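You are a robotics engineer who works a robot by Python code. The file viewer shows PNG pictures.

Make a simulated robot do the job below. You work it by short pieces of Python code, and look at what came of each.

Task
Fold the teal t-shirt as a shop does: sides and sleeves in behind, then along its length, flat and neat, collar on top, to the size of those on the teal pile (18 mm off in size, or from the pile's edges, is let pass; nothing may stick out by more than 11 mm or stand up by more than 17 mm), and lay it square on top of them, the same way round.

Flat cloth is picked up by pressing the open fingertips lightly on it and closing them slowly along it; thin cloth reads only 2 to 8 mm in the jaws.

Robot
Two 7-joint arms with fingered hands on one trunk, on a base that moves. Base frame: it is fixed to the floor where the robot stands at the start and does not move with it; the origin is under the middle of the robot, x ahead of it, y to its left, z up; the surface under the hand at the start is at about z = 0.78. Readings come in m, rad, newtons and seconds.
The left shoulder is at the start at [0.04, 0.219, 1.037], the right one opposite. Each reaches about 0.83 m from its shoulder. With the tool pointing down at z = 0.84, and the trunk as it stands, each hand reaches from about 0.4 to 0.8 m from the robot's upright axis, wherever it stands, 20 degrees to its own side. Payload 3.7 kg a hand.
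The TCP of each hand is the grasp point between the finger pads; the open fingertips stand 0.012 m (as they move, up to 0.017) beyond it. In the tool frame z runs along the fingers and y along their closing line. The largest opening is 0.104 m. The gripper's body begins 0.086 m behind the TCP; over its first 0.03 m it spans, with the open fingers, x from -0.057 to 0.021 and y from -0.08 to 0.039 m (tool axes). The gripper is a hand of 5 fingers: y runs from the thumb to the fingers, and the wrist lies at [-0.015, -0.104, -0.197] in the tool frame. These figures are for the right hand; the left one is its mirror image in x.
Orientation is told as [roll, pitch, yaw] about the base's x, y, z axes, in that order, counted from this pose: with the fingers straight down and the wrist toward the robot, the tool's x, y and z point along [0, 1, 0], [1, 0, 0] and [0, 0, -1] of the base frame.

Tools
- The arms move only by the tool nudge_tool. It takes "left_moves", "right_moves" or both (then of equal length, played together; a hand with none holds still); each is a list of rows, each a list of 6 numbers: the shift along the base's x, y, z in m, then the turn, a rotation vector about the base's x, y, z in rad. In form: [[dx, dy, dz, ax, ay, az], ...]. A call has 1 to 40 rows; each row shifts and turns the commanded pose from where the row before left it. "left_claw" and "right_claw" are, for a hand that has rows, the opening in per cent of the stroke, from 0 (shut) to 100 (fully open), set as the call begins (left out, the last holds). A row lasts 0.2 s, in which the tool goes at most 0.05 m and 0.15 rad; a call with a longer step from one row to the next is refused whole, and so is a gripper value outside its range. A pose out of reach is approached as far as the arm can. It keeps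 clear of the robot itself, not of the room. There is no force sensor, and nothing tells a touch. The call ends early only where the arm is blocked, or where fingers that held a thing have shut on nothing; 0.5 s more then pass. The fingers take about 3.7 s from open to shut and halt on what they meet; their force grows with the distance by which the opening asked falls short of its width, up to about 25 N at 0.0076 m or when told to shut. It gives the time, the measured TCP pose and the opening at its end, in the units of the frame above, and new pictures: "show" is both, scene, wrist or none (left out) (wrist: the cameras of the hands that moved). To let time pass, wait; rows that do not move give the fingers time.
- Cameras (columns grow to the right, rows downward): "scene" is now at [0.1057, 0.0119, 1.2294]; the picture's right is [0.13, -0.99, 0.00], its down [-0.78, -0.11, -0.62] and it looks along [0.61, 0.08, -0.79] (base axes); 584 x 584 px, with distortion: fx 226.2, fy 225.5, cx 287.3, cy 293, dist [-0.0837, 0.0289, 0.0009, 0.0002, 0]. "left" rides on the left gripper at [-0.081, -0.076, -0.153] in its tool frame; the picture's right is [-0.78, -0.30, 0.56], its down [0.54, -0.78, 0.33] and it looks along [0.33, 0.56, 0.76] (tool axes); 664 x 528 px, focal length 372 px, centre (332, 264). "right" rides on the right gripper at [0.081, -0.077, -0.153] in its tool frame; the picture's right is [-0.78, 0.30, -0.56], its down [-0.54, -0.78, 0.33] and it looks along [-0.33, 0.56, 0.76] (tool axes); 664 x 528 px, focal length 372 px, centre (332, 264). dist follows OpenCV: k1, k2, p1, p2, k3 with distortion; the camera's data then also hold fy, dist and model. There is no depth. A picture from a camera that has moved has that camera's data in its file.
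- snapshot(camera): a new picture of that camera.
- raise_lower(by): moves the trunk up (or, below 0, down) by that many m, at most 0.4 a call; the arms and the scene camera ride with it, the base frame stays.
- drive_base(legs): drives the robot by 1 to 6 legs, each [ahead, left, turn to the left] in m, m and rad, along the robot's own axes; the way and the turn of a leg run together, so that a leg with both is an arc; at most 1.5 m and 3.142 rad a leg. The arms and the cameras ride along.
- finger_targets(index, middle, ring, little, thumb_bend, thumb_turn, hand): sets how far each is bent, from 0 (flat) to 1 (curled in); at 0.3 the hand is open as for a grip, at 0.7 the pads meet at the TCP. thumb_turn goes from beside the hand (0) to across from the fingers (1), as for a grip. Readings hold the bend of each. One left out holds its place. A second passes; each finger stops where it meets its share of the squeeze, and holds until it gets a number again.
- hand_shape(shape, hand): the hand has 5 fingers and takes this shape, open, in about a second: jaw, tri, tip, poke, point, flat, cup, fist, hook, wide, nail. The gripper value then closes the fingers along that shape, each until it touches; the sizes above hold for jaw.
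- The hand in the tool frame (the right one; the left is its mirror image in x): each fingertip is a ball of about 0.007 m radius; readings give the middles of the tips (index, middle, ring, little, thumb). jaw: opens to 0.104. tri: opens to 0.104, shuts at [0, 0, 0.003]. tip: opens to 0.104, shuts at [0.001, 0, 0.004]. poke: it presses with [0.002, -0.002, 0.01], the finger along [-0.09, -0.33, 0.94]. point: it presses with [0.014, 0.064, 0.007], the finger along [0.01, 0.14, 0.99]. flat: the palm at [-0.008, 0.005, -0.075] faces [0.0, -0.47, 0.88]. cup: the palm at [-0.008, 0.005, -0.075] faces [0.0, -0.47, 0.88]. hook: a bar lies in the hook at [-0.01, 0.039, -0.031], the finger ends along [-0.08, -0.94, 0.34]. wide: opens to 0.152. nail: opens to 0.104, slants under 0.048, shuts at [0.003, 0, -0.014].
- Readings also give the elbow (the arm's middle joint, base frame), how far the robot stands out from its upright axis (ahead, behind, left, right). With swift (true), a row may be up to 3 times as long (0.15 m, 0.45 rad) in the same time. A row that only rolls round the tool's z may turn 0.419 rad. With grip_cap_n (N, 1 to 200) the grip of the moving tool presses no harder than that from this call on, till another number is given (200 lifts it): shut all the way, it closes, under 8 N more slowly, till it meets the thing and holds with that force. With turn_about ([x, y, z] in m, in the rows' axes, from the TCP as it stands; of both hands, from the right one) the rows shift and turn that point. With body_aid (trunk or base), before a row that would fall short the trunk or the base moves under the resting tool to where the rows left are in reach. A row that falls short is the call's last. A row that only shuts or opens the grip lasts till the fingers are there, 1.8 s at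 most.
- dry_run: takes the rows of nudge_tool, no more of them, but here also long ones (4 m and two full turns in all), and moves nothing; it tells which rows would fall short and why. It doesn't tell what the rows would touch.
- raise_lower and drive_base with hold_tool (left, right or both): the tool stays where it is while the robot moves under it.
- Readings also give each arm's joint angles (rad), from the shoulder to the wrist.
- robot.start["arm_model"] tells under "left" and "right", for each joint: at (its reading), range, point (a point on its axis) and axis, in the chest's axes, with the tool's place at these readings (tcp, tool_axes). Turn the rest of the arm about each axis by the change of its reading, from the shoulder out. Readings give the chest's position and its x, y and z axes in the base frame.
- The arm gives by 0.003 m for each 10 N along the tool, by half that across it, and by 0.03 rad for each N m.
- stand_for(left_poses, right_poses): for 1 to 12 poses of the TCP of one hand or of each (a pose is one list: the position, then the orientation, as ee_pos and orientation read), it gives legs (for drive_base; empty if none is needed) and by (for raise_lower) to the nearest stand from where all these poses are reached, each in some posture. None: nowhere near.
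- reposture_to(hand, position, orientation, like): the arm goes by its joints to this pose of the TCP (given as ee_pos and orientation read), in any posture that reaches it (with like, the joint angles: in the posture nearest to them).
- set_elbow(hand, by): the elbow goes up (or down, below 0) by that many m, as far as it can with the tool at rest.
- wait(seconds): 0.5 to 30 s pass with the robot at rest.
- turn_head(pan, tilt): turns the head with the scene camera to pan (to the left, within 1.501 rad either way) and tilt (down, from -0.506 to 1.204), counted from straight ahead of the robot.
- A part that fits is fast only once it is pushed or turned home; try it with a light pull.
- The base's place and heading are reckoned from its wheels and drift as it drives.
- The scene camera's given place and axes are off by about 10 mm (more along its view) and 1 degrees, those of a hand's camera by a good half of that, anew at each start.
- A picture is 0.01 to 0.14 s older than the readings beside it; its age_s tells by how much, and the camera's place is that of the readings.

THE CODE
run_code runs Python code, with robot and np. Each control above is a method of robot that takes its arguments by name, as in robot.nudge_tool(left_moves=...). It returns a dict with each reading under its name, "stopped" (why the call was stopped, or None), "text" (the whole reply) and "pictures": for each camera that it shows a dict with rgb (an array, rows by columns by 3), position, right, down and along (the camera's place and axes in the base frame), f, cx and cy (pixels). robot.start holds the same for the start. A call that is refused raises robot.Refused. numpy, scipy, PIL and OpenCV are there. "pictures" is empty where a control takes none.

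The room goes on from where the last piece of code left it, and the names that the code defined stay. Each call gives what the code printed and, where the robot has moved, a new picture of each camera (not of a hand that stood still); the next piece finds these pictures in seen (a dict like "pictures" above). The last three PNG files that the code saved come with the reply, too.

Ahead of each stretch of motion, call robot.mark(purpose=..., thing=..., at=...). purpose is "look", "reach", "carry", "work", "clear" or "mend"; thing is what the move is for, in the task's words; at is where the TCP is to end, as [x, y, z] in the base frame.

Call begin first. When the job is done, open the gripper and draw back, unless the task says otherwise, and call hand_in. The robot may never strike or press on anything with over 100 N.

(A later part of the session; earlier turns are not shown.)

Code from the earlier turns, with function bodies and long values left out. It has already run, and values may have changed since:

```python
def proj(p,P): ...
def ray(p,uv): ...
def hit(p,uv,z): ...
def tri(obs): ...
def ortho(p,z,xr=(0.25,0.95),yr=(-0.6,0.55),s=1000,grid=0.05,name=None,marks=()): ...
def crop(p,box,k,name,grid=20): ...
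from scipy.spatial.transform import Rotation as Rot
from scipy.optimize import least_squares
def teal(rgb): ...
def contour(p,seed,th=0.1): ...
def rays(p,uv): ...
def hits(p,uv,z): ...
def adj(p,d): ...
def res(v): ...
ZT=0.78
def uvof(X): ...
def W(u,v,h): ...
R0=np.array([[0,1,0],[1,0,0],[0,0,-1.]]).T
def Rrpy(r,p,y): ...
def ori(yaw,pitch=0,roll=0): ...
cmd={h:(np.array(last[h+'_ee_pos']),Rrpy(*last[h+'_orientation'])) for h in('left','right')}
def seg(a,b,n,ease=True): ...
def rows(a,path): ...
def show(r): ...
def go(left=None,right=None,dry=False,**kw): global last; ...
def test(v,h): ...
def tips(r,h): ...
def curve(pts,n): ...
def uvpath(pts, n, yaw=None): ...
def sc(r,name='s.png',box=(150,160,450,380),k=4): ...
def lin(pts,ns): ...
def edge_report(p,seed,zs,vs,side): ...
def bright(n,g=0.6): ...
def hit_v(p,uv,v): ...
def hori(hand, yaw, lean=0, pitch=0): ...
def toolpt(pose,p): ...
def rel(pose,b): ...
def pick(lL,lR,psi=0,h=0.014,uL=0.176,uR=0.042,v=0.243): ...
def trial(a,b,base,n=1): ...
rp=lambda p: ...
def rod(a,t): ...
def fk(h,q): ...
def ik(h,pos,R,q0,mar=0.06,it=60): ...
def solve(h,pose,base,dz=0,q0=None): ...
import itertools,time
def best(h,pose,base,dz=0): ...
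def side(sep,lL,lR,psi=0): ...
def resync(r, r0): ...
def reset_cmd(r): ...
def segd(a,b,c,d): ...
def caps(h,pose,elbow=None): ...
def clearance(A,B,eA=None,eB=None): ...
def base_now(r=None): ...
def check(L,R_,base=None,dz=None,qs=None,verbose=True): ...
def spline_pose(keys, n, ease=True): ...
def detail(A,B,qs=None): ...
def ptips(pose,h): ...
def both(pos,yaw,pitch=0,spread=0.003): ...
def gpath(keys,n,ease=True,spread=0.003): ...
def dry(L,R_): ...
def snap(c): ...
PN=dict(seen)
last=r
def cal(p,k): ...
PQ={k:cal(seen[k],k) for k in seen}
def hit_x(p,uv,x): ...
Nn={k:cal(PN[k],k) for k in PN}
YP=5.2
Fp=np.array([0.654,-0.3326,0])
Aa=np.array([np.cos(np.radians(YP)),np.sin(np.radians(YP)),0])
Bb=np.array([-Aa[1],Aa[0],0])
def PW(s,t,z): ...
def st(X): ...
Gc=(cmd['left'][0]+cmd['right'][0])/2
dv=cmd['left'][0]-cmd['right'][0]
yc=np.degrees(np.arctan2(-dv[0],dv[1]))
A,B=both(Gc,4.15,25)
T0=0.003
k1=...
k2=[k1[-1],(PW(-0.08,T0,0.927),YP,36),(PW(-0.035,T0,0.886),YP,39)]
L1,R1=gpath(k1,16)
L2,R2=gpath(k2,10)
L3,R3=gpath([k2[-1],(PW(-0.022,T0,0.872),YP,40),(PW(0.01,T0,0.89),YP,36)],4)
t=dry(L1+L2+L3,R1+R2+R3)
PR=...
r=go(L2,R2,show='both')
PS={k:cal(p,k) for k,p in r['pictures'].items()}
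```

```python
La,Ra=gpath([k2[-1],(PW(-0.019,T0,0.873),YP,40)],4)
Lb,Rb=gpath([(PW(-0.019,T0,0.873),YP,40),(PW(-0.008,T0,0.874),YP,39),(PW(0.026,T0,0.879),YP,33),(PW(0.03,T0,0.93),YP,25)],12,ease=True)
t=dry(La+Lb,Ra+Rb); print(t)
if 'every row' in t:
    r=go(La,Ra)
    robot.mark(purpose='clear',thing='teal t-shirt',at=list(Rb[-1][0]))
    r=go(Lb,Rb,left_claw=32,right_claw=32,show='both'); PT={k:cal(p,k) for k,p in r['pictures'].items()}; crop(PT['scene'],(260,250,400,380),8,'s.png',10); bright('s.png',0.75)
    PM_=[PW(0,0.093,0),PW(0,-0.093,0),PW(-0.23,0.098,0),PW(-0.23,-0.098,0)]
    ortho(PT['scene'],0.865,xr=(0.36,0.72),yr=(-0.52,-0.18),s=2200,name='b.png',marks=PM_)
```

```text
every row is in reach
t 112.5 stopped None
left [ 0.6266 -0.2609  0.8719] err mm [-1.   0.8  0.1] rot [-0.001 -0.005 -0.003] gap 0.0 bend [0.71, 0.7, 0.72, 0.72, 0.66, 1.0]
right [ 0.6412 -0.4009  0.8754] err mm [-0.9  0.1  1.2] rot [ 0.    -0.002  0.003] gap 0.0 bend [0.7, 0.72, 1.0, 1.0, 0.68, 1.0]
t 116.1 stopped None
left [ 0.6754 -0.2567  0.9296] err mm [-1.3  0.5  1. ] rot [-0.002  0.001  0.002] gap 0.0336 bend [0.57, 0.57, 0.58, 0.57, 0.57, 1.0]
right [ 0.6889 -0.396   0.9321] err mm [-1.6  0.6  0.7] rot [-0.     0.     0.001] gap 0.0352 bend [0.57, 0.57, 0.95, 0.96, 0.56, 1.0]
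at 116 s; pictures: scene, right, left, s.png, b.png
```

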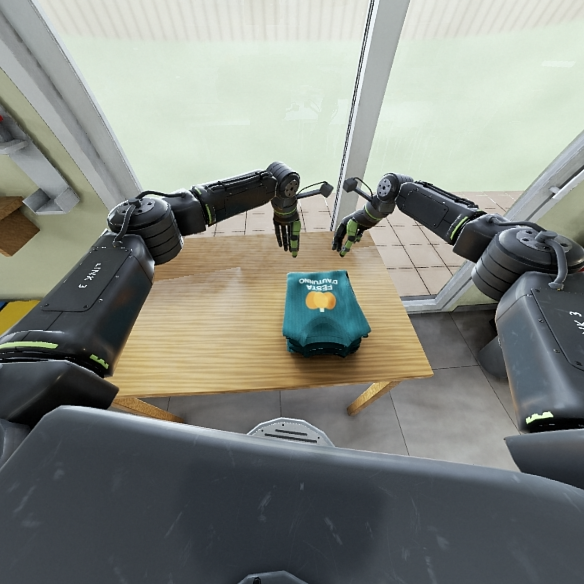

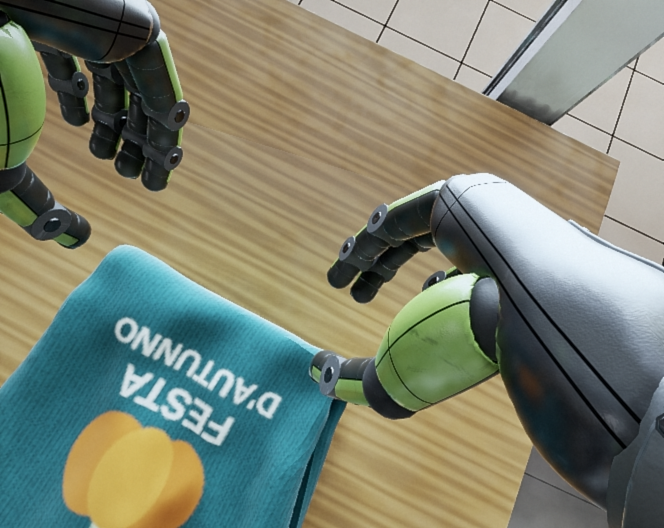

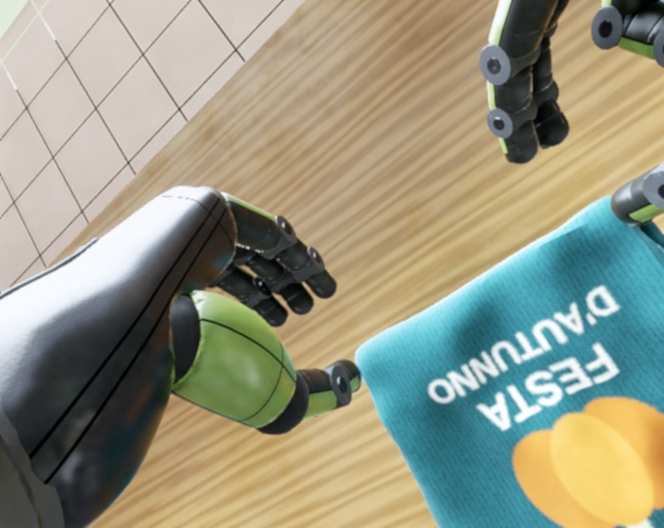

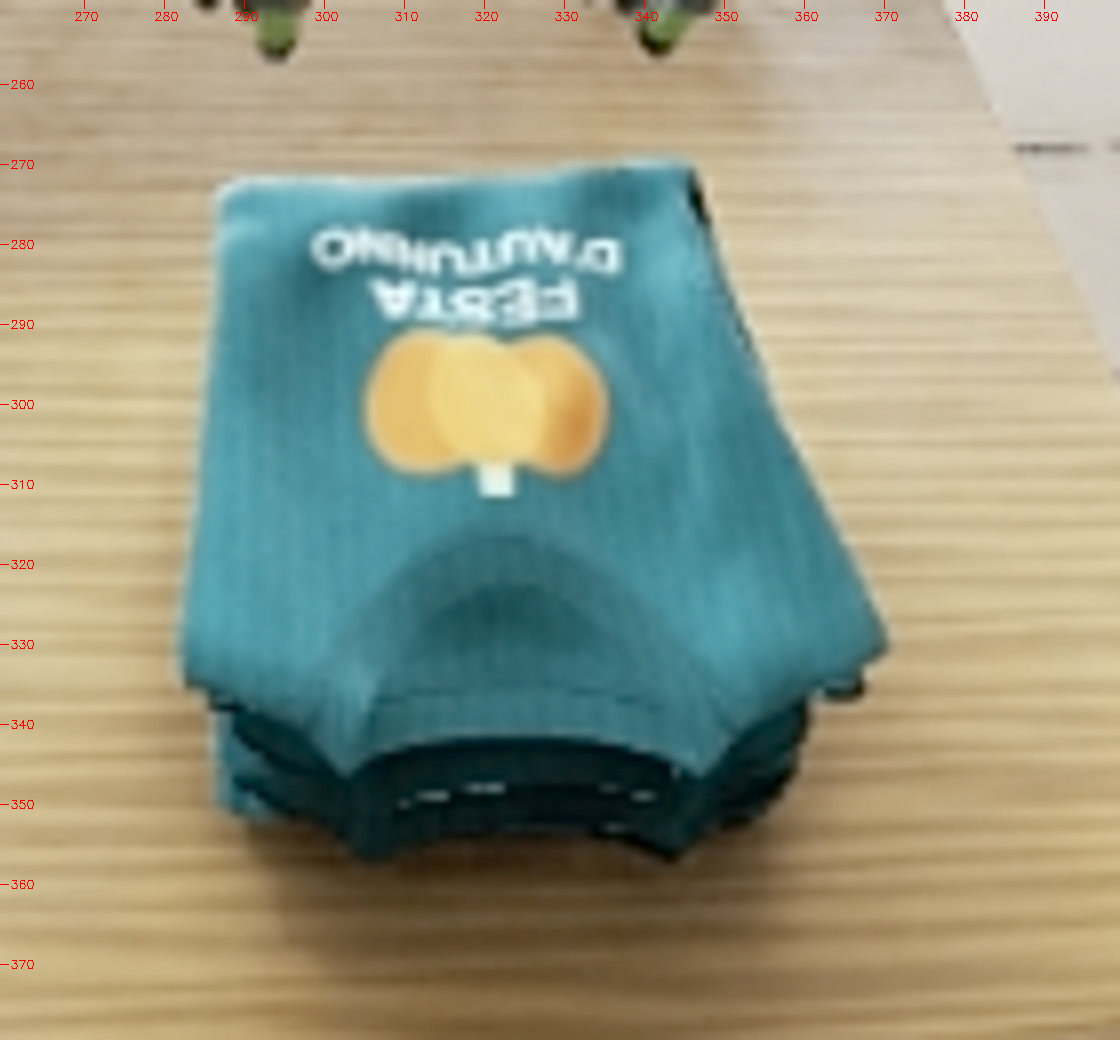

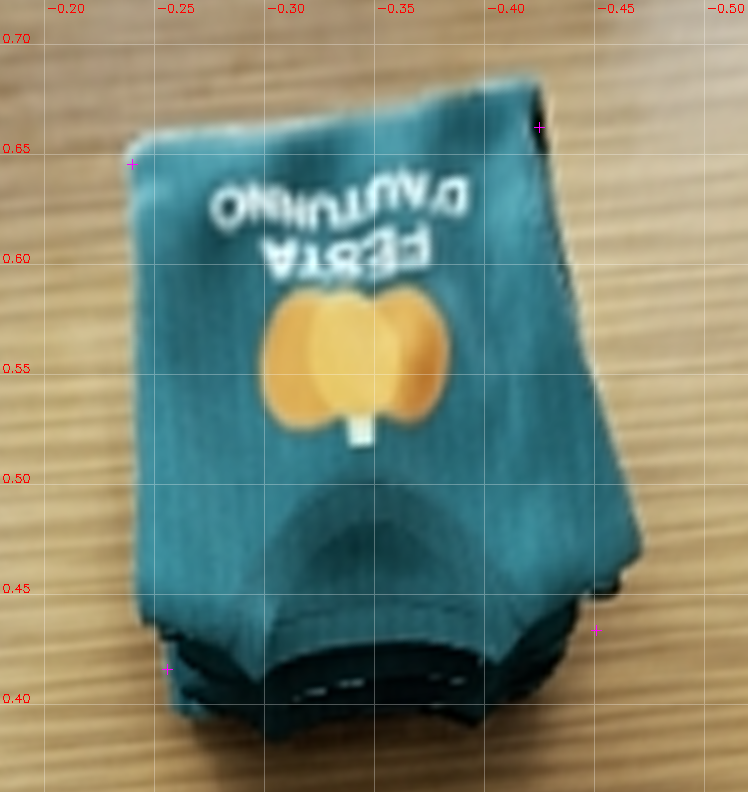

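```python
TL=(PW(-0.17,0.19,0.90),hori('left',YP,45,0)); TR=(PW(-0.17,-0.195,0.90),hori('right',YP,45,0))
L=spline_pose([(0,cmd['left']),(0.5,(PW(-0.06,0.16,0.94),hori('left',YP,25,12))),(1,TL)],12)
R_=spline_pose([(0,cmd['right']),(0.5,(PW(-0.06,-0.165,0.94),hori('right',YP,33,12))),(1,TR)],12)
t=dry(L,R_); print(t)
if 'every row' in t:
    robot.mark(purpose='mend',thing='teal t-shirt',at=list(TR[0]))
    r=go(L,R_,show='both'); PU={k:cal(p,k) for k,p in r['pictures'].items()}
```

```text
every row is in reach
t 119.1 stopped None
left [ 0.4648 -0.1576  0.9016] err mm [-2.7  1.2  1.6] rot [-0.001 -0.002 -0.002] gap 0.0336 bend [0.57, 0.57, 0.58, 0.57, 0.57, 1.0]
right [ 0.5004 -0.5421  0.9014] err mm [-2.   0.1  1.4] rot [-0.006  0.002  0.   ] gap 0.0352 bend [0.57, 0.57, 0.95, 0.96, 0.56, 1.0]
at 119 s; pictures: scene, right, left
```

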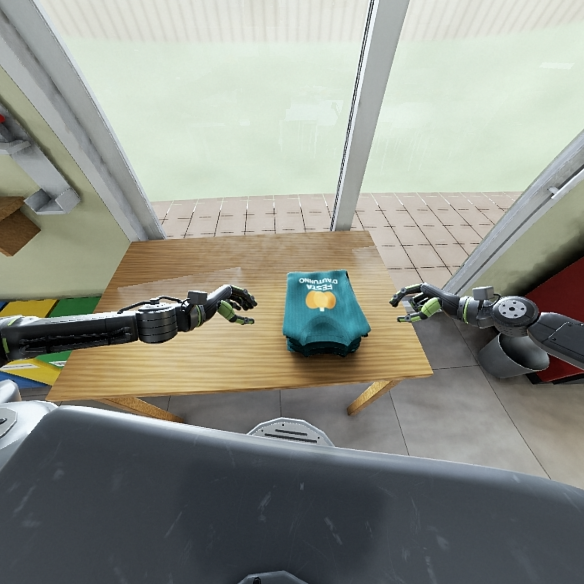

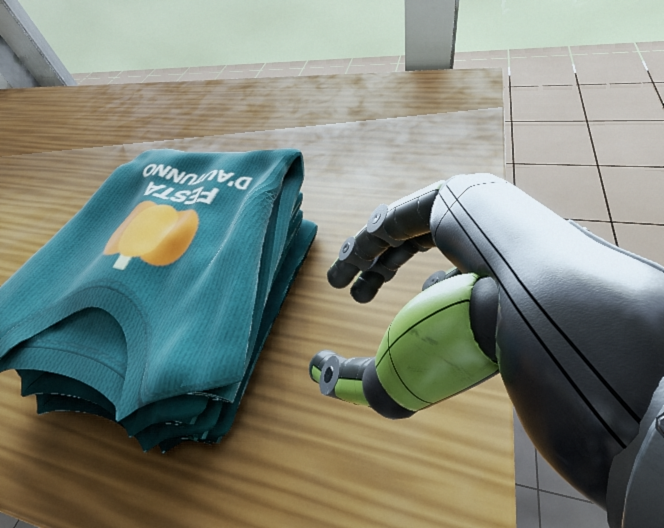

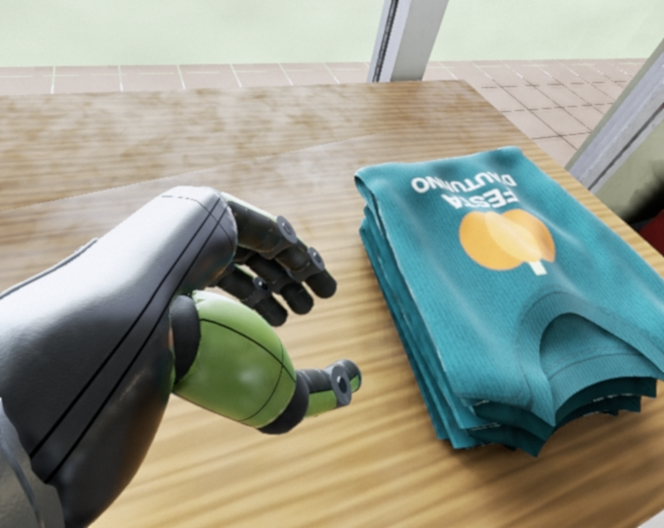

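```python
crop(PU['right'],(0,130,330,470),4,'a.png'); bright('a.png',0.7)
crop(PU['left'],(340,130,664,470),4,'b.png'); bright('b.png',0.7)
crop(PU['scene'],(272,260,382,368),10,'c.png',10); bright('c.png',0.7)
```

```text
at 119 s; pictures: a.png, b.png, c.png
```

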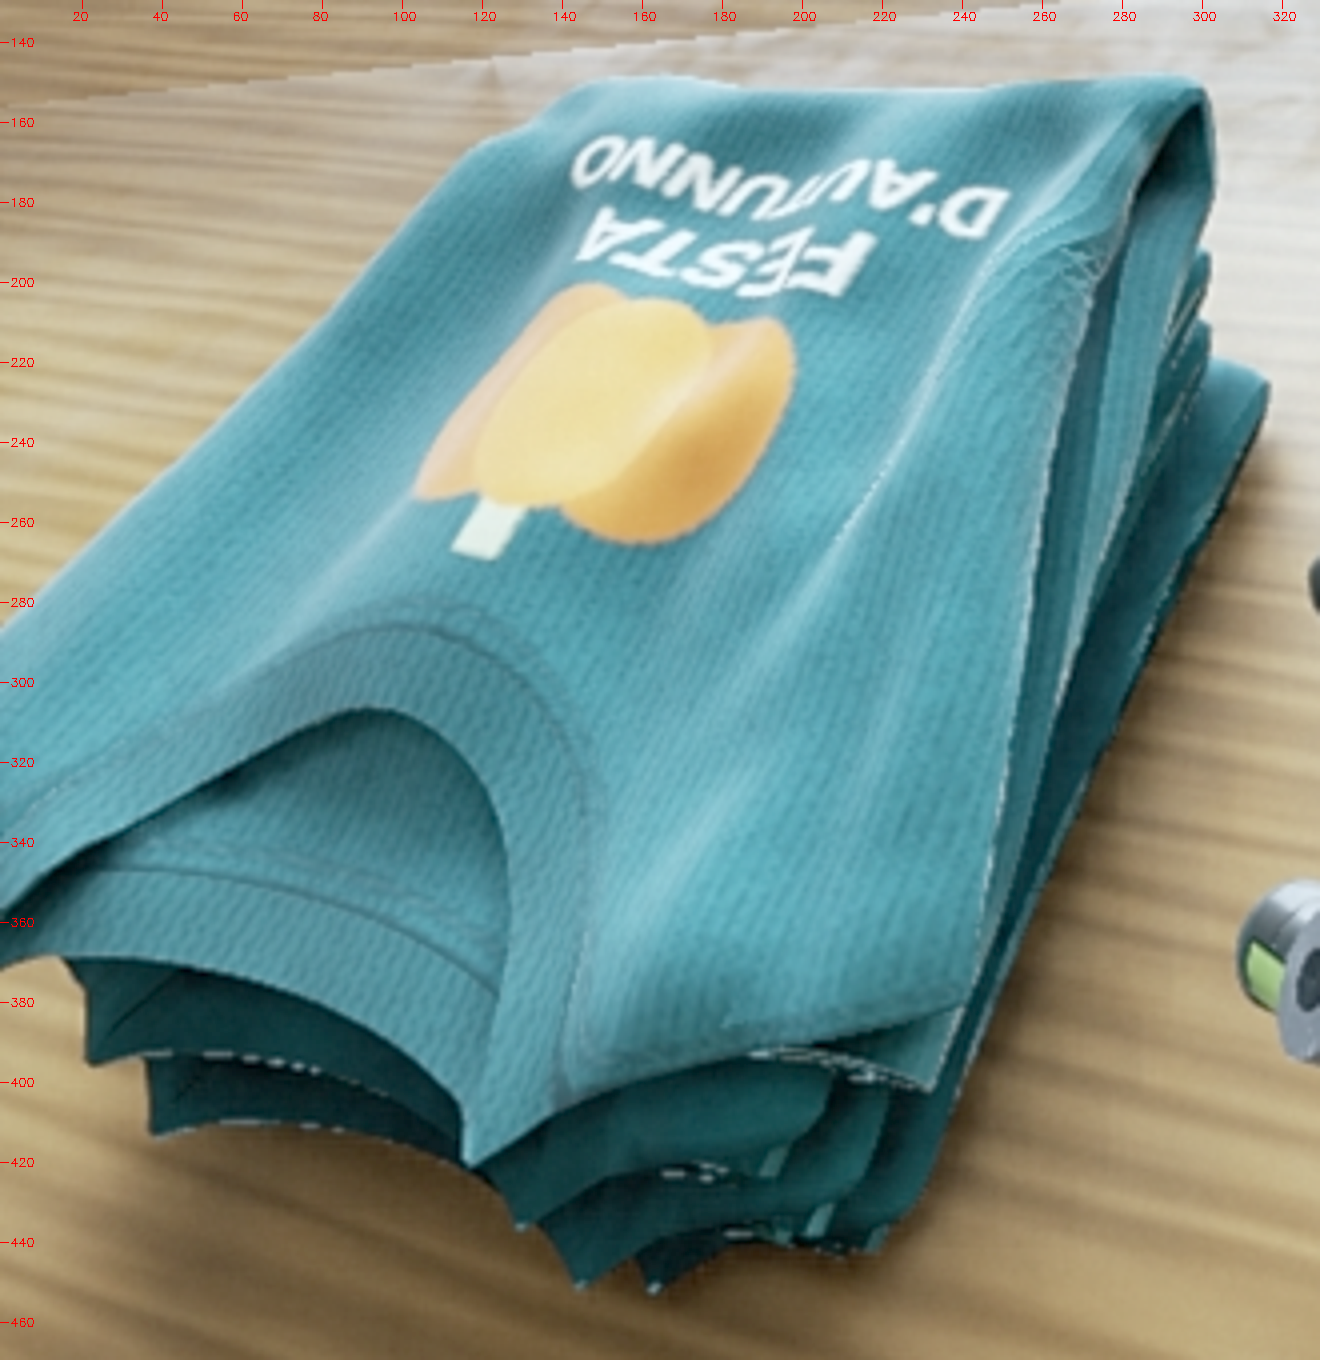

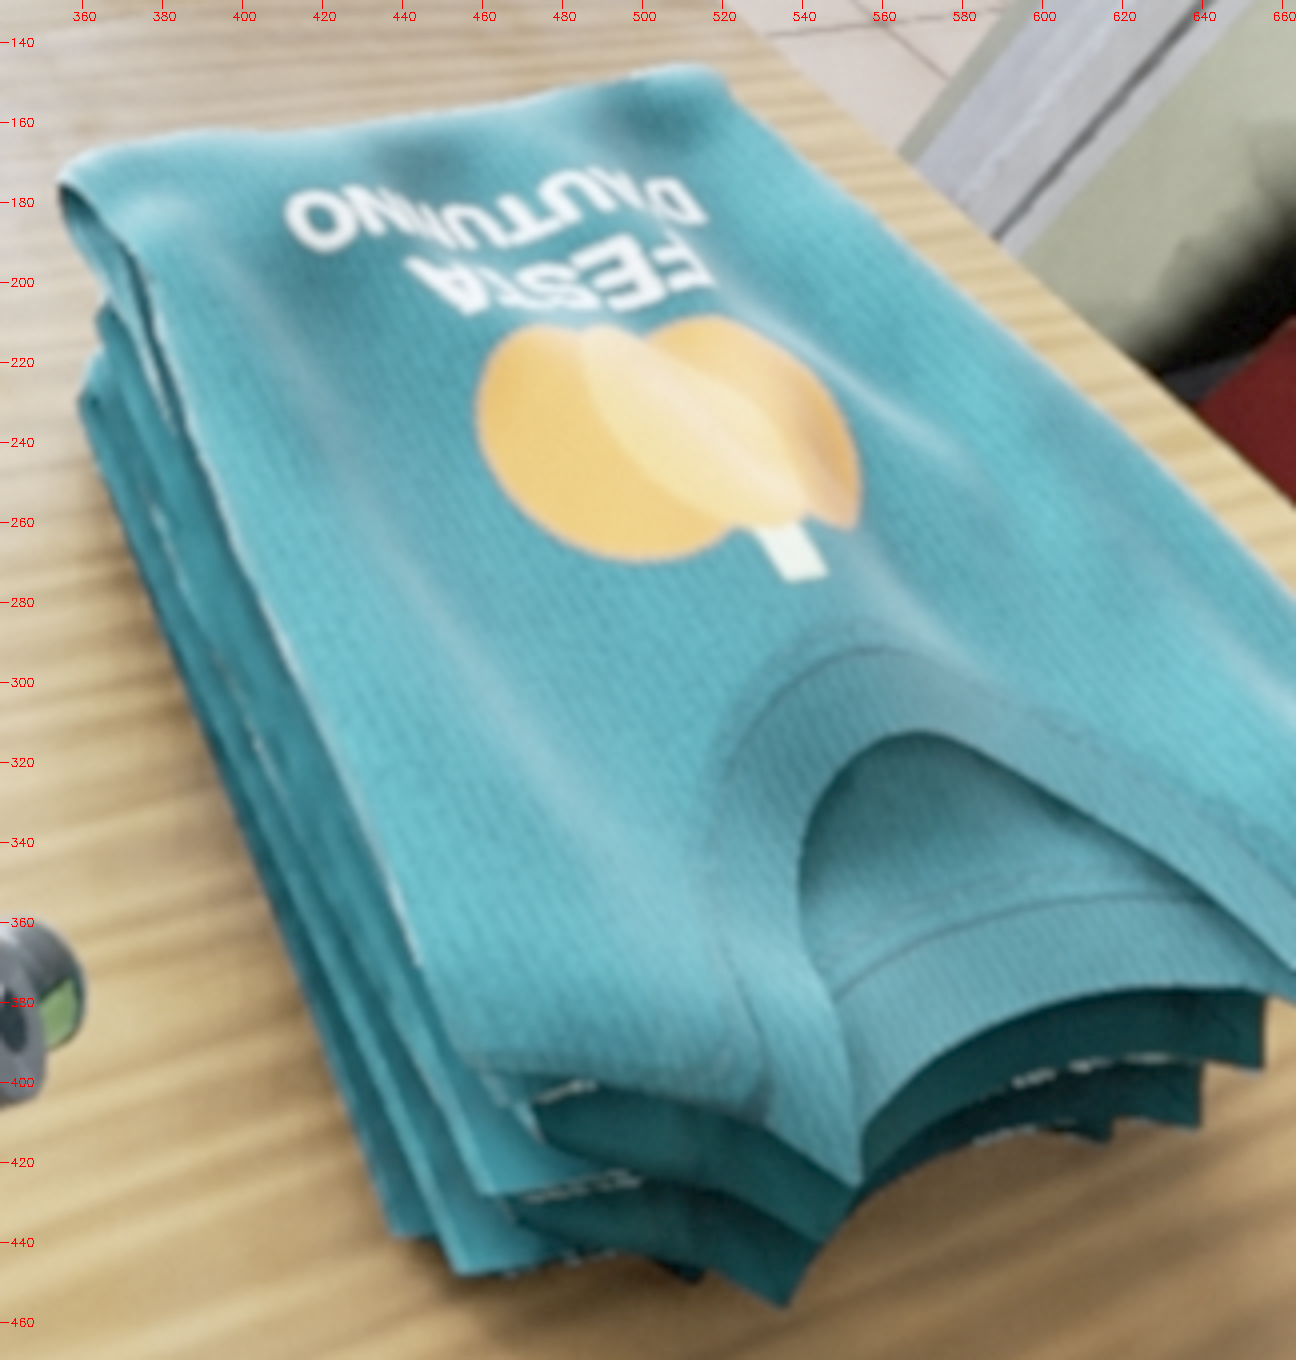

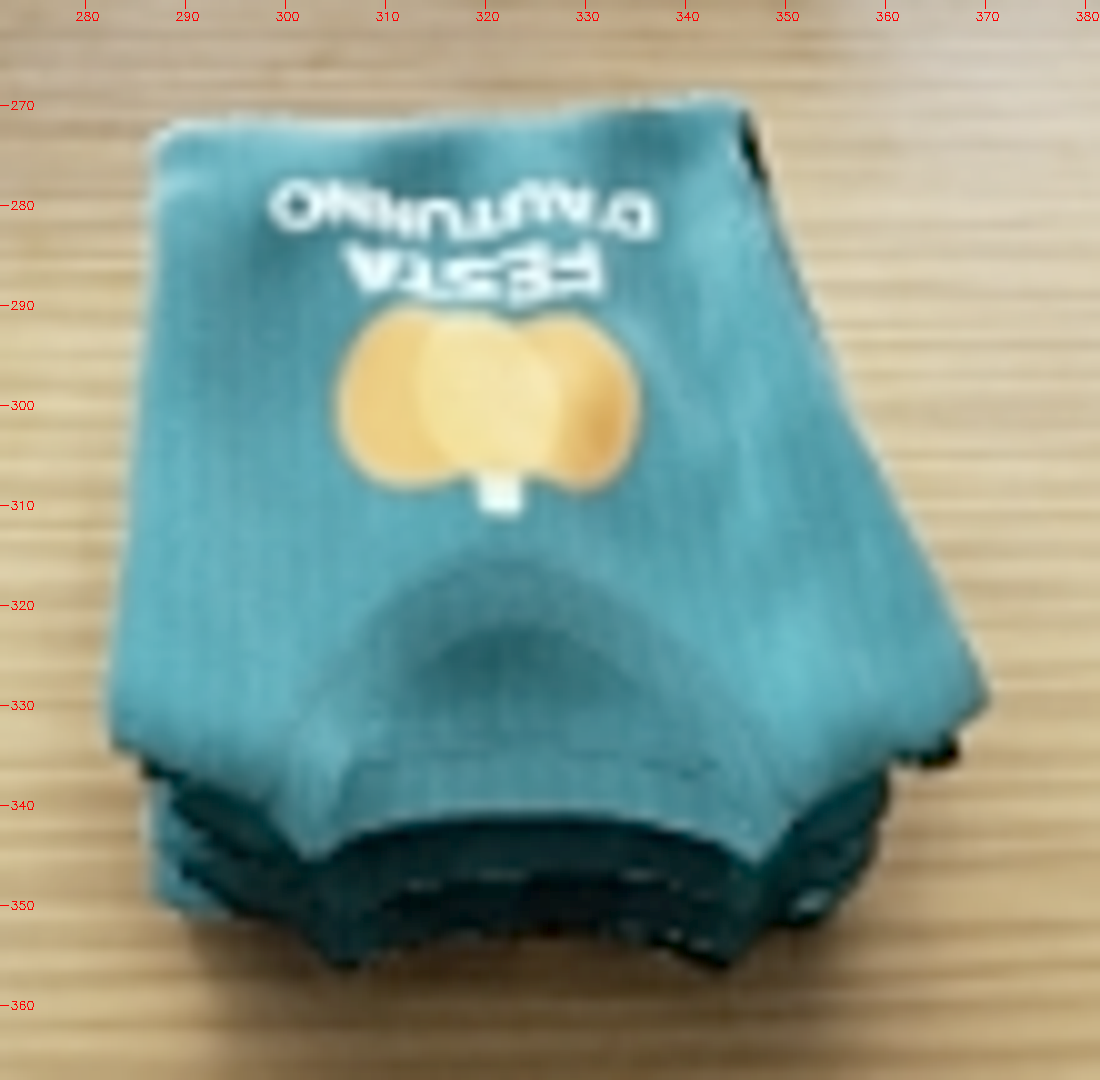

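```python
F={'stemL':dict(right=(112,266),left=(536,275),scene=(319.5,310.5)),'stemR':dict(right=(123,269),left=(546,273),scene=(323.5,311)),
'neckR':dict(right=(116,421),scene=(347.3,345.5)),'neckL':dict(left=(553,426),scene=(302.5,345.5)),
'p1 neckL':dict(right=(22,395),left=(544,441)),'p1 neckR':dict(right=(130,436),left=(655,396)),'p2 neckL':dict(right=(37,413),left=(536,456),scene=(305.5,356.5)),'p2 neckR':dict(right=(145,451),left=(639,411),scene=(344,356.3)),'p3 neckR':dict(right=(163,452),left=(616,415)),
'O':dict(right=(148,170),left=(421,184),scene=(301,280)),'D':dict(right=(243,182),left=(510,180),scene=(334,281)),
'shR':dict(right=(240,378),scene=(370.2,329.7)),'hemR':dict(right=(233,402),scene=(366.5,336)),'shL':dict(left=(452,390),scene=(282.5,333.5)),'hemL':dict(left=(466,406),scene=(285.5,337)),
'farR':dict(right=(298,152),left=(517,149),scene=(345.5,270.3)),'farL':dict(left=(355,173),right=(143,151),scene=(287.3,273)),'p2 hemL':dict(left=(453,448),scene=(288,351))}
def bundle(PP,F,skip=()):
    ks=list(PP); names=[n for n in F if n not in skip]
    X0=np.array([tri([(PP[k],uv) for k,uv in F[n].items()])[0] for n in names])
    sig=np.r_[[.004]*3,[.006]*3]
    def res(v):
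        C={k:adj(PP[k],v[6*i:6*i+6]) for i,k in enumerate(ks)}; X=v[6*len(ks):].reshape(-1,3); o=[]
        for n,x in zip(names,X):
            for k,uv in F[n].items(): o+=list((proj(C[k],x)-uv)/(0.6 if k.startswith('scene') else 1.2))
        return np.r_[o,(v[:6*len(ks)].reshape(-1,6)/sig).ravel()]
    s=least_squares(res,np.r_[np.zeros(6*len(ks)),X0.ravel()],x_scale=0.005)
    return {k:adj(PP[k],s.x[6*i:6*i+6]) for i,k in enumerate(ks)},s
CU,s=bundle(PU,F,skip=('farR','farL')); print(s.x[:18].round(4),np.std(s.fun))
for n in F:
    X,e=tri([(CU[k],uv) for k,uv in F[n].items()]); print('%-9s'%n,st(X).round(4),X[2].round(4),np.round(e,4))
```

```text
[-0.0017  0.0003  0.0004 -0.0027  0.0023  0.0035 -0.0008  0.0009 -0.0002
  0.0003  0.0015  0.005   0.0025 -0.0012 -0.0002  0.0024 -0.0029 -0.007 ] 0.4142826455623344
stemL     [-0.1413  0.0083] 0.8693 [0.0003 0.0005 0.0006]
stemR     [-0.1416 -0.0025] 0.8684 [0.0005 0.0007 0.0008]
neckR     [-0.2362 -0.0571] 0.8505 [0.0002 0.0002]
neckL     [-0.2363  0.0577] 0.8529 [0.0001 0.0001]
p1 neckL  [-0.2408  0.0497] 0.8279 [0.0006 0.0006]
p1 neckR  [-0.2403 -0.057 ] 0.8309 [0.0005 0.0005]
p2 neckL  [-0.2475  0.0473] 0.8089 [0.0001 0.0001 0.0001]
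p2 neckR  [-0.2459 -0.0572] 0.8089 [0.0006 0.0019 0.0023]
p3 neckR  [-0.2417 -0.058 ] 0.7892 [0.0002 0.0002]
O         [-0.0304  0.0536] 0.8692 [0.0003 0.0002 0.0004]
D         [-0.0293 -0.0492] 0.8634 [0.0005 0.0009 0.0011]
shR       [-0.1929 -0.1254] 0.8545 [0.0002 0.0002]
hemR      [-0.2033 -0.1185] 0.8372 [0.0005 0.0005]
shL       [-0.1995  0.1081] 0.849 [0.0005 0.0005]
hemL      [-0.209   0.1008] 0.8449 [0.0009 0.0009]
farR      [ 0.0135 -0.0892] 0.8668 [0.0007 0.0009 0.0012]
farL      [0.0103 0.0973] 0.8561 [0.0032 0.0021 0.0032]
p2 hemL   [-0.2245  0.0936] 0.7913 [0.0007 0.0007]
at 119 s; pictures: none, as the robot has not moved
```

```python
def frame(c,ax):
    a=np.radians(ax); return np.array([c[0],c[1],0]),np.array([np.cos(a),np.sin(a),0]),np.array([-np.sin(a),np.cos(a),0])
qn={h:np.array(robot.start[h+'_joint angles']) for h in cmd}
def feas(h,pose,base,dz):
    out=None
    for dq in([0]*7,[-0.5,-0.5,0,-0.5,0,0.3,0],[0,-0.6,-0.4,0,0,0,1.2],[0,0,0,0,0.4,0,-1.2]):
        q,e,P=solve(h,pose,base,dz,qn[h]+np.array(dq))
        if out is None or e<out[1]-1e-3: out=(q,e,P)
        if out[1]<1e-3: break
    return out
def pairtest(A,B,base,dz):
    Rb=Rot.from_euler('z',base[2],degrees=True); a=feas('left',A,base,dz); b=feas('right',B,base,dz)
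    E=lambda x:Rb.apply(x[2][3])+np.array([base[0],base[1],1.0365+dz])
    return int(a[1]*1000),int(b[1]*1000),int(1000*clearance(A,B,E(a),E(b)))
t0=time.time()
for gam in(15,25,35):
  for c in((0.55,0.03),(0.58,0.0)):
    ax=9.4+gam; C,u_,v_=frame(c,ax); Z=lambda h:np.array([0,0,ZT+h])
    print('gamma',gam,c)
    for base in((0.07,-0.05,0),(0.10,0.0,-5),(0.07,-0.1,10)):
        e3=[pairtest((C+0.048*u_+Z(h),hori('left',ax-90-3,19)),(C-0.048*u_+Z(h),hori('right',ax-90+5,20)),base,dz) for h,dz in((0.015,0.15),(0.27,0.15))]
        print('   E3',base,e3)
    for base in((0.03,-0.10,15),(0.05,-0.15,20),(0.0,-0.05,10),(0.07,-0.1,10)):
        e2=[pairtest((C+u*u_+0.21*v_+Z(h),ori(ax,p)),(C+u*u_-0.21*v_+Z(h),ori(ax,p)),base,0.15)[:2] for u,h,p in((-0.09,0.012,0),(-0.11,0.38,0),(0.13,0.18,-25),(-0.08,0.022,-20),(0.2,0.03,-25))]
        print('   E2',base,e2)
print(time.time()-t0)
```

```text
gamma 15 (0.55, 0.03)
   E3 (0.07, -0.05, 0) [(0, 0, 17), (0, 0, 17)]
   E3 (0.1, 0.0, -5) [(0, 0, 17), (0, 0, 17)]
   E3 (0.07, -0.1, 10) [(0, 0, 17), (0, 3, 17)]
   E2 (0.03, -0.1, 15) [(0, 0), (0, 0), (0, 0), (0, 0), (0, 0)]
   E2 (0.05, -0.15, 20) [(0, 0), (0, 0), (0, 0), (0, 0), (0, 0)]
   E2 (0.0, -0.05, 10) [(0, 0), (0, 0), (0, 0), (0, 0), (0, 30)]
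   E2 (0.07, -0.1, 10) [(0, 0), (0, 0), (0, 0), (0, 0), (0, 0)]
gamma 15 (0.58, 0.0)
   E3 (0.07, -0.05, 0) [(0, 0, 17), (0, 0, 17)]
   E3 (0.1, 0.0, -5) [(0, 0, 17), (0, 0, 17)]
   E3 (0.07, -0.1, 10) [(12, 0, 17), (0, 0, 17)]
   E2 (0.03, -0.1, 15) [(0, 0), (0, 0), (0, 0), (0, 0), (0, 17)]
   E2 (0.05, -0.15, 20) [(0, 0), (0, 0), (0, 0), (0, 0), (0, 0)]
   E2 (0.0, -0.05, 10) [(0, 0), (0, 0), (0, 0), (0, 0), (0, 53)]
   E2 (0.07, -0.1, 10) [(0, 0), (0, 0), (0, 0), (0, 0), (0, 0)]
gamma 25 (0.55, 0.03)
   E3 (0.07, -0.05, 0) [(0, 0, 17), (0, 0, 17)]
   E3 (0.1, 0.0, -5) [(0, 0, 17), (0, 0, 17)]
   E3 (0.07, -0.1, 10) [(0, 0, 17), (0, 0, 17)]
   E2 (0.03, -0.1, 15) [(0, 0), (0, 0), (0, 0), (0, 0), (0, 29)]
   E2 (0.05, -0.15, 20) [(0, 0), (0, 0), (0, 0), (0, 0), (0, 9)]
   E2 (0.0, -0.05, 10) [(0, 0), (0, 0), (0, 0), (0, 0), (0, 60)]
   E2 (0.07, -0.1, 10) [(0, 0), (0, 0), (0, 0), (0, 0), (0, 12)]
gamma 25 (0.58, 0.0)
   E3 (0.07, -0.05, 0) [(0, 0, 17), (0, 0, 17)]
   E3 (0.1, 0.0, -5) [(0, 0, 17), (0, 0, 17)]
   E3 (0.07, -0.1, 10) [(0, 0, 17), (0, 0, 17)]
   E2 (0.03, -0.1, 15) [(0, 0), (0, 0), (0, 0), (0, 0), (0, 47)]
   E2 (0.05, -0.15, 20) [(0, 0), (0, 0), (0, 0), (0, 0), (0, 25)]
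   E2 (0.0, -0.05, 10) [(0, 0), (0, 0), (0, 0), (0, 0), (0, 81)]
   E2 (0.07, -0.1, 10) [(0, 0), (0, 0), (0, 0), (0, 0), (0, 30)]
gamma 35 (0.55, 0.03)
   E3 (0.07, -0.05, 0) [(0, 0, 17), (0, 0, 17)]
   E3 (0.1, 0.0, -5) [(0, 0, 17), (0, 0, 17)]
   E3 (0.07, -0.1, 10) [(0, 0, 17), (0, 0, 17)]
   E2 (0.03, -0.1, 15) [(0, 0), (0, 0), (0, 0), (0, 0), (0, 58)]
   E2 (0.05, -0.15, 20) [(0, 0), (0, 0), (0, 0), (0, 0), (0, 40)]
   E2 (0.0, -0.05, 10) [(0, 0), (0, 0), (0, 1), (0, 0), (0, 87)]
   E2 (0.07, -0.1, 10) [(0, 0), (0, 0), (0, 0), (0, 0), (0, 42)]
gamma 35 (0.58, 0.0)
   E3 (0.07, -0.05, 0) [(0, 0, 17), (0, 0, 17)]
   E3 (0.1, 0.0, -5) [(0, 0, 17), (0, 0, 17)]
   E3 (0.07, -0.1, 10) [(0, 0, 17), (0, 0, 17)]
   E2 (0.03, -0.1, 15) [(0, 0), (0, 0), (0, 0), (0, 0), (0, 75)]
   E2 (0.05, -0.15, 20) [(0, 0), (0, 0), (0, 0), (0, 0), (0, 55)]
   E2 (0.0, -0.05, 10) [(0, 0), (0, 0), (0, 23), (0, 0), (0, 106)]
   E2 (0.07, -0.1, 10) [(0, 0), (0, 0), (0, 0), (0, 0), (0, 58)]
1.6727256774902344
at 119 s; pictures: none, as the robot has not moved
```

```python
OG=hori('left',-52,0,-45)
def by_tip(X,O,tip): return (np.array(X)-O.as_matrix()@R0@np.array(tip),O)
TH=(0.0,-0.033,0.003)
dG=np.array([np.cos(np.radians(-52)),np.sin(np.radians(-52)),0])
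N0=PW(-0.222,0.052,0.841)
G1=by_tip(N0-0.045*dG+[0,0,0.002],OG,TH); G2=by_tip(N0,OG,TH); G3=by_tip(N0+0.008*dG+0.008*Aa+[0,0,0.016],OG,TH)
print(G1[0],G2[0],G3[0],'wrist',toolpt(G1,[0.015,-0.104,-0.197]))
L=spline_pose([(0,cmd['left']),(0.6,(PW(-0.24,0.145,0.90),hori('left',-35,15,-30))),(1,G1)],12)
d=robot.dry_run(left_moves=rows(cmd['left'],L+[G2,G3])); print(d['text'])
print(np.abs(np.array(rows(cmd['left'],L))).max(0))
```

```text
[ 0.41355616 -0.28219019  0.86845584] [ 0.44126092 -0.31765068  0.86645584] [ 0.45415329 -0.3232297   0.88245584] wrist [ 0.29433946 -0.10523574  0.93421677]
every row is in reach
left fingertips at the last pose, as now bent (base frame): [[0.46, -0.342, 0.898], [0.474, -0.332, 0.898], [0.484, -0.32, 0.9], [0.493, -0.304, 0.91], [0.443, -0.311, 0.864]]
[0.0129111  0.01615481 0.00822937 0.06733611 0.10303585 0.09656313]
at 119 s; pictures: scene
```

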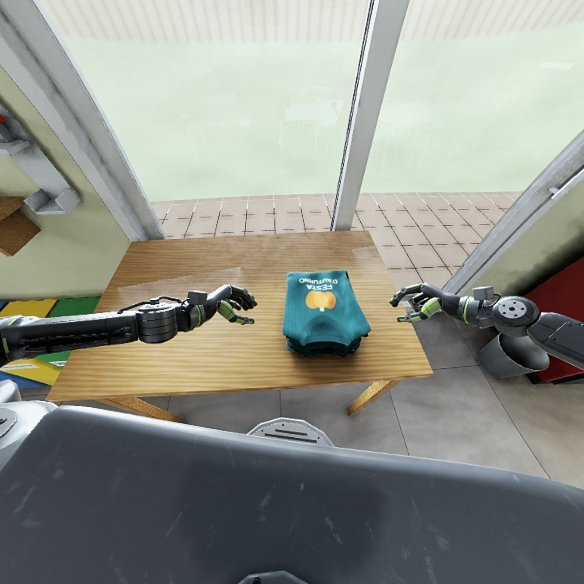

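```python
robot.mark(purpose='mend',thing='teal t-shirt',at=list(G3[0]))
r=go(left=L,left_claw=48,show='both'); PV={k:cal(p,k) for k,p in r['pictures'].items()}
print(st(tips(r,'left')).round(4),tips(r,'left')[:,2].round(4))
crop(PV['left'],(230,200,560,500),4,'a.png'); bright('a.png',0.7)
crop(PV['scene'],(240,290,350,380),9,'c.png',10); bright('c.png',0.7)
```

```text
Traceback (most recent call last):
  File "code64", line 3, in <module>
    r=go(left=L,left_claw=48,show='both'); PV={k:cal(p,k) for k,p in r['pictures'].items()}
  File "code6", line 43, in go
    r=robot.nudge_tool(**a,**kw); last=r
Refused: row 4 steps farther than a row can; nothing moved
at 119 s; pictures: scene
```

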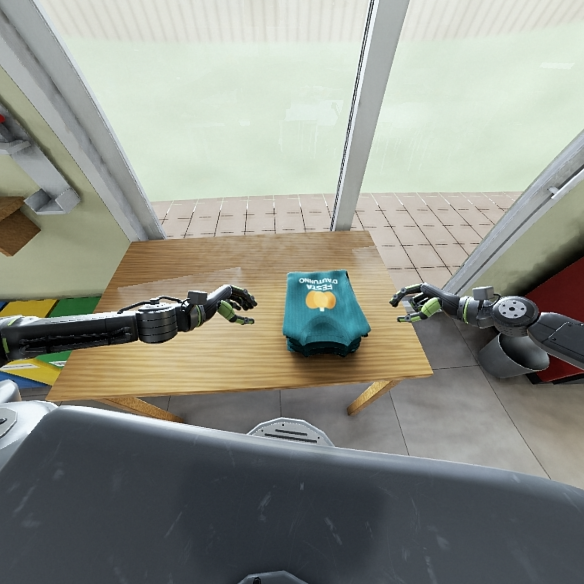

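```python
L=spline_pose([(0,cmd['left']),(0.6,(PW(-0.24,0.145,0.90),hori('left',-35,15,-30))),(1,G1)],15)
r=go(left=L,left_claw=48,show='both'); PV={k:cal(p,k) for k,p in r['pictures'].items()}
print(st(tips(r,'left')).round(4),tips(r,'left')[:,2].round(4))
crop(PV['left'],(230,200,560,500),4,'a.png'); bright('a.png',0.7)
crop(PV['scene'],(240,290,350,380),9,'c.png',10); bright('c.png',0.7)
```

```text
t 122.6 stopped None
left [ 0.4116 -0.2816  0.8699] err mm [-2.   0.6  1.4] rot [ 0.002  0.003 -0.004] gap 0.0496 bend [0.51, 0.51, 0.51, 0.51, 0.51, 1.0]
right [ 0.4999 -0.5421  0.901 ] err mm [-2.5  0.1  1. ] rot [-0.004  0.004  0.   ] gap 0.0352 bend [0.57, 0.57, 0.95, 0.96, 0.56, 1.0]
[[-0.228   0.0485]
 [-0.2134  0.057 ]
 [-0.2012  0.068 ]
 [-0.1913  0.0827]
 [-0.2482  0.0901]] [0.8896 0.8898 0.8929 0.9026 0.8442]
at 123 s; pictures: scene, left, a.png, c.png
```

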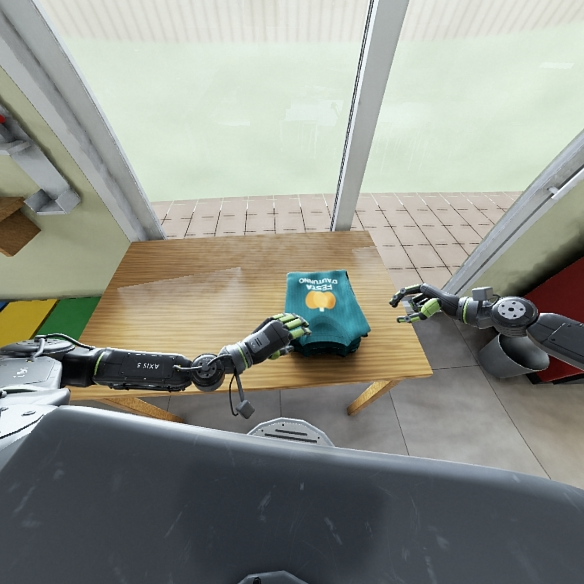

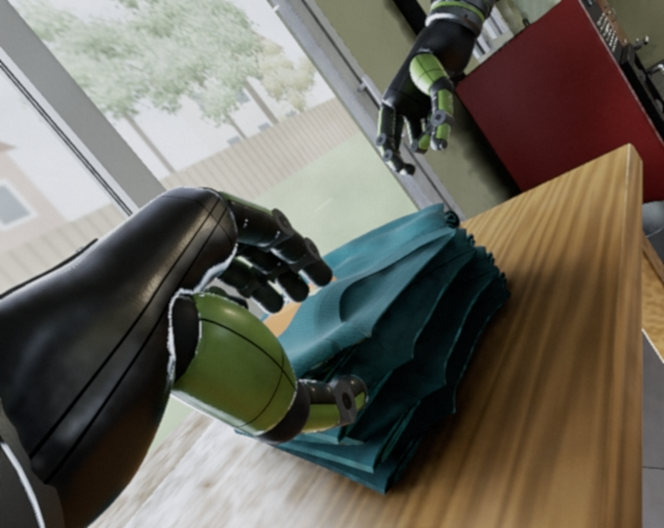

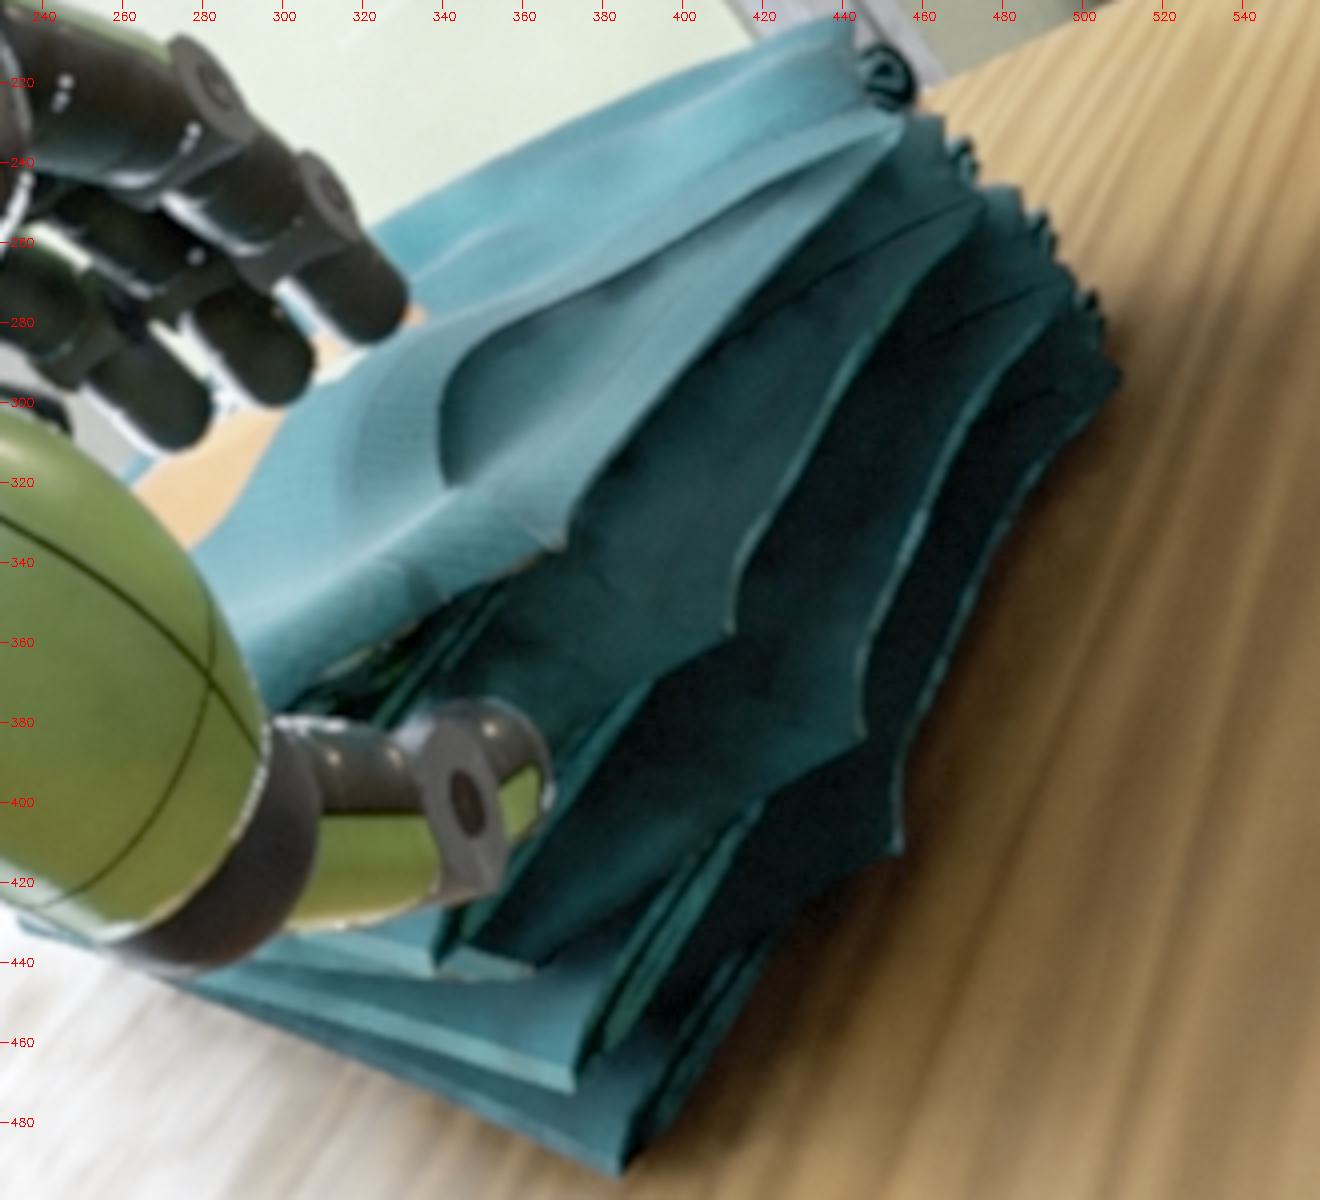

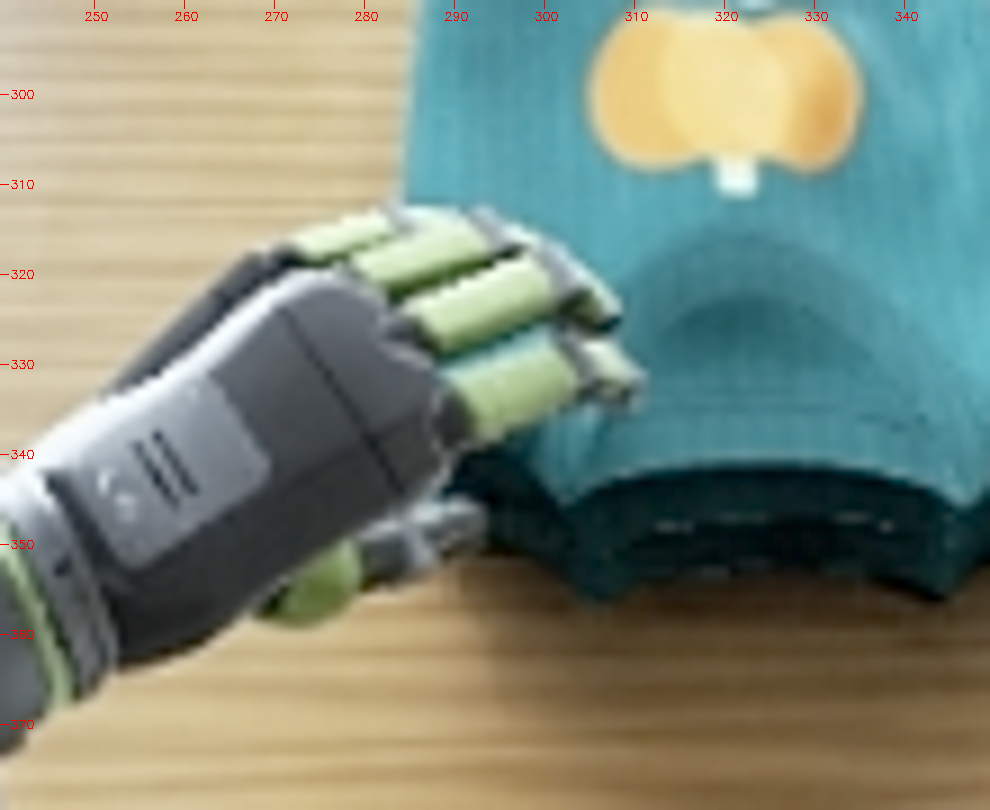

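```python
p=PV['left']; tt=tips(last,'left')
print('thumb proj',proj(p,tt[4]),'index',proj(p,tt[0]))
for nm,uvL,k,uvo in[('my neck',(369,336),'scene',(302.5,345.5)),('my neck',(369,336),'left',(553,426)),('pile neck',(413,357),'left',(544,441)),('pile neck',(413,357),'right',(22,395))]:
    X,e=tri([(p,uvL),(CU[k],uvo)]); print(nm,st(X).round(4),X[2].round(4),np.round(e,4))
print('N0 proj',proj(p,N0),proj(p,N0+[0,0,0.007]),proj(p,N0-[0,0,0.007]))
```

```text
thumb proj [354.69134723 403.00807496] index [324.54150512 283.53560839]
my neck [-0.2389  0.0565] 0.8556 [0.002 0.002]
my neck [-0.2368  0.0546] 0.8525 [0.0022 0.0022]
pile neck [-0.2421  0.0443] 0.8259 [0.0031 0.0031]
pile neck [-0.2422  0.0441] 0.8301 [0.0027 0.0027]
N0 proj [366.05833438 355.1121362 ] [358.91152528 345.95807846] [373.1366601  364.17847636]
at 123 s; pictures: none, as the robot has not moved
```

```python
N0=PW(-0.222,0.052,0.8365)
G2=by_tip(N0,OG,TH); Gm=by_tip(N0-0.028*dG,OG,TH)
r=go(left=spline_pose([(0,cmd['left']),(0.4,Gm),(1,G2)],6),show='wrist'); p=r['pictures']['left']
crop(p,(230,200,520,470),4,'a.png'); bright('a.png',0.7)
```

```text
t 124.5 stopped None
left [ 0.4397 -0.3166  0.8634] err mm [-1.6  1.1  1.4] rot [ 0.001  0.004 -0.002] gap 0.05 bend [0.51, 0.51, 0.51, 0.51, 0.51, 1.0]
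right [ 0.4999 -0.5422  0.901 ] err mm [-2.5  0.   1. ] rot [-0.004  0.004  0.   ] gap 0.0352 bend [0.57, 0.57, 0.95, 0.96, 0.56, 1.0]
at 124 s; pictures: scene, left, a.png
```

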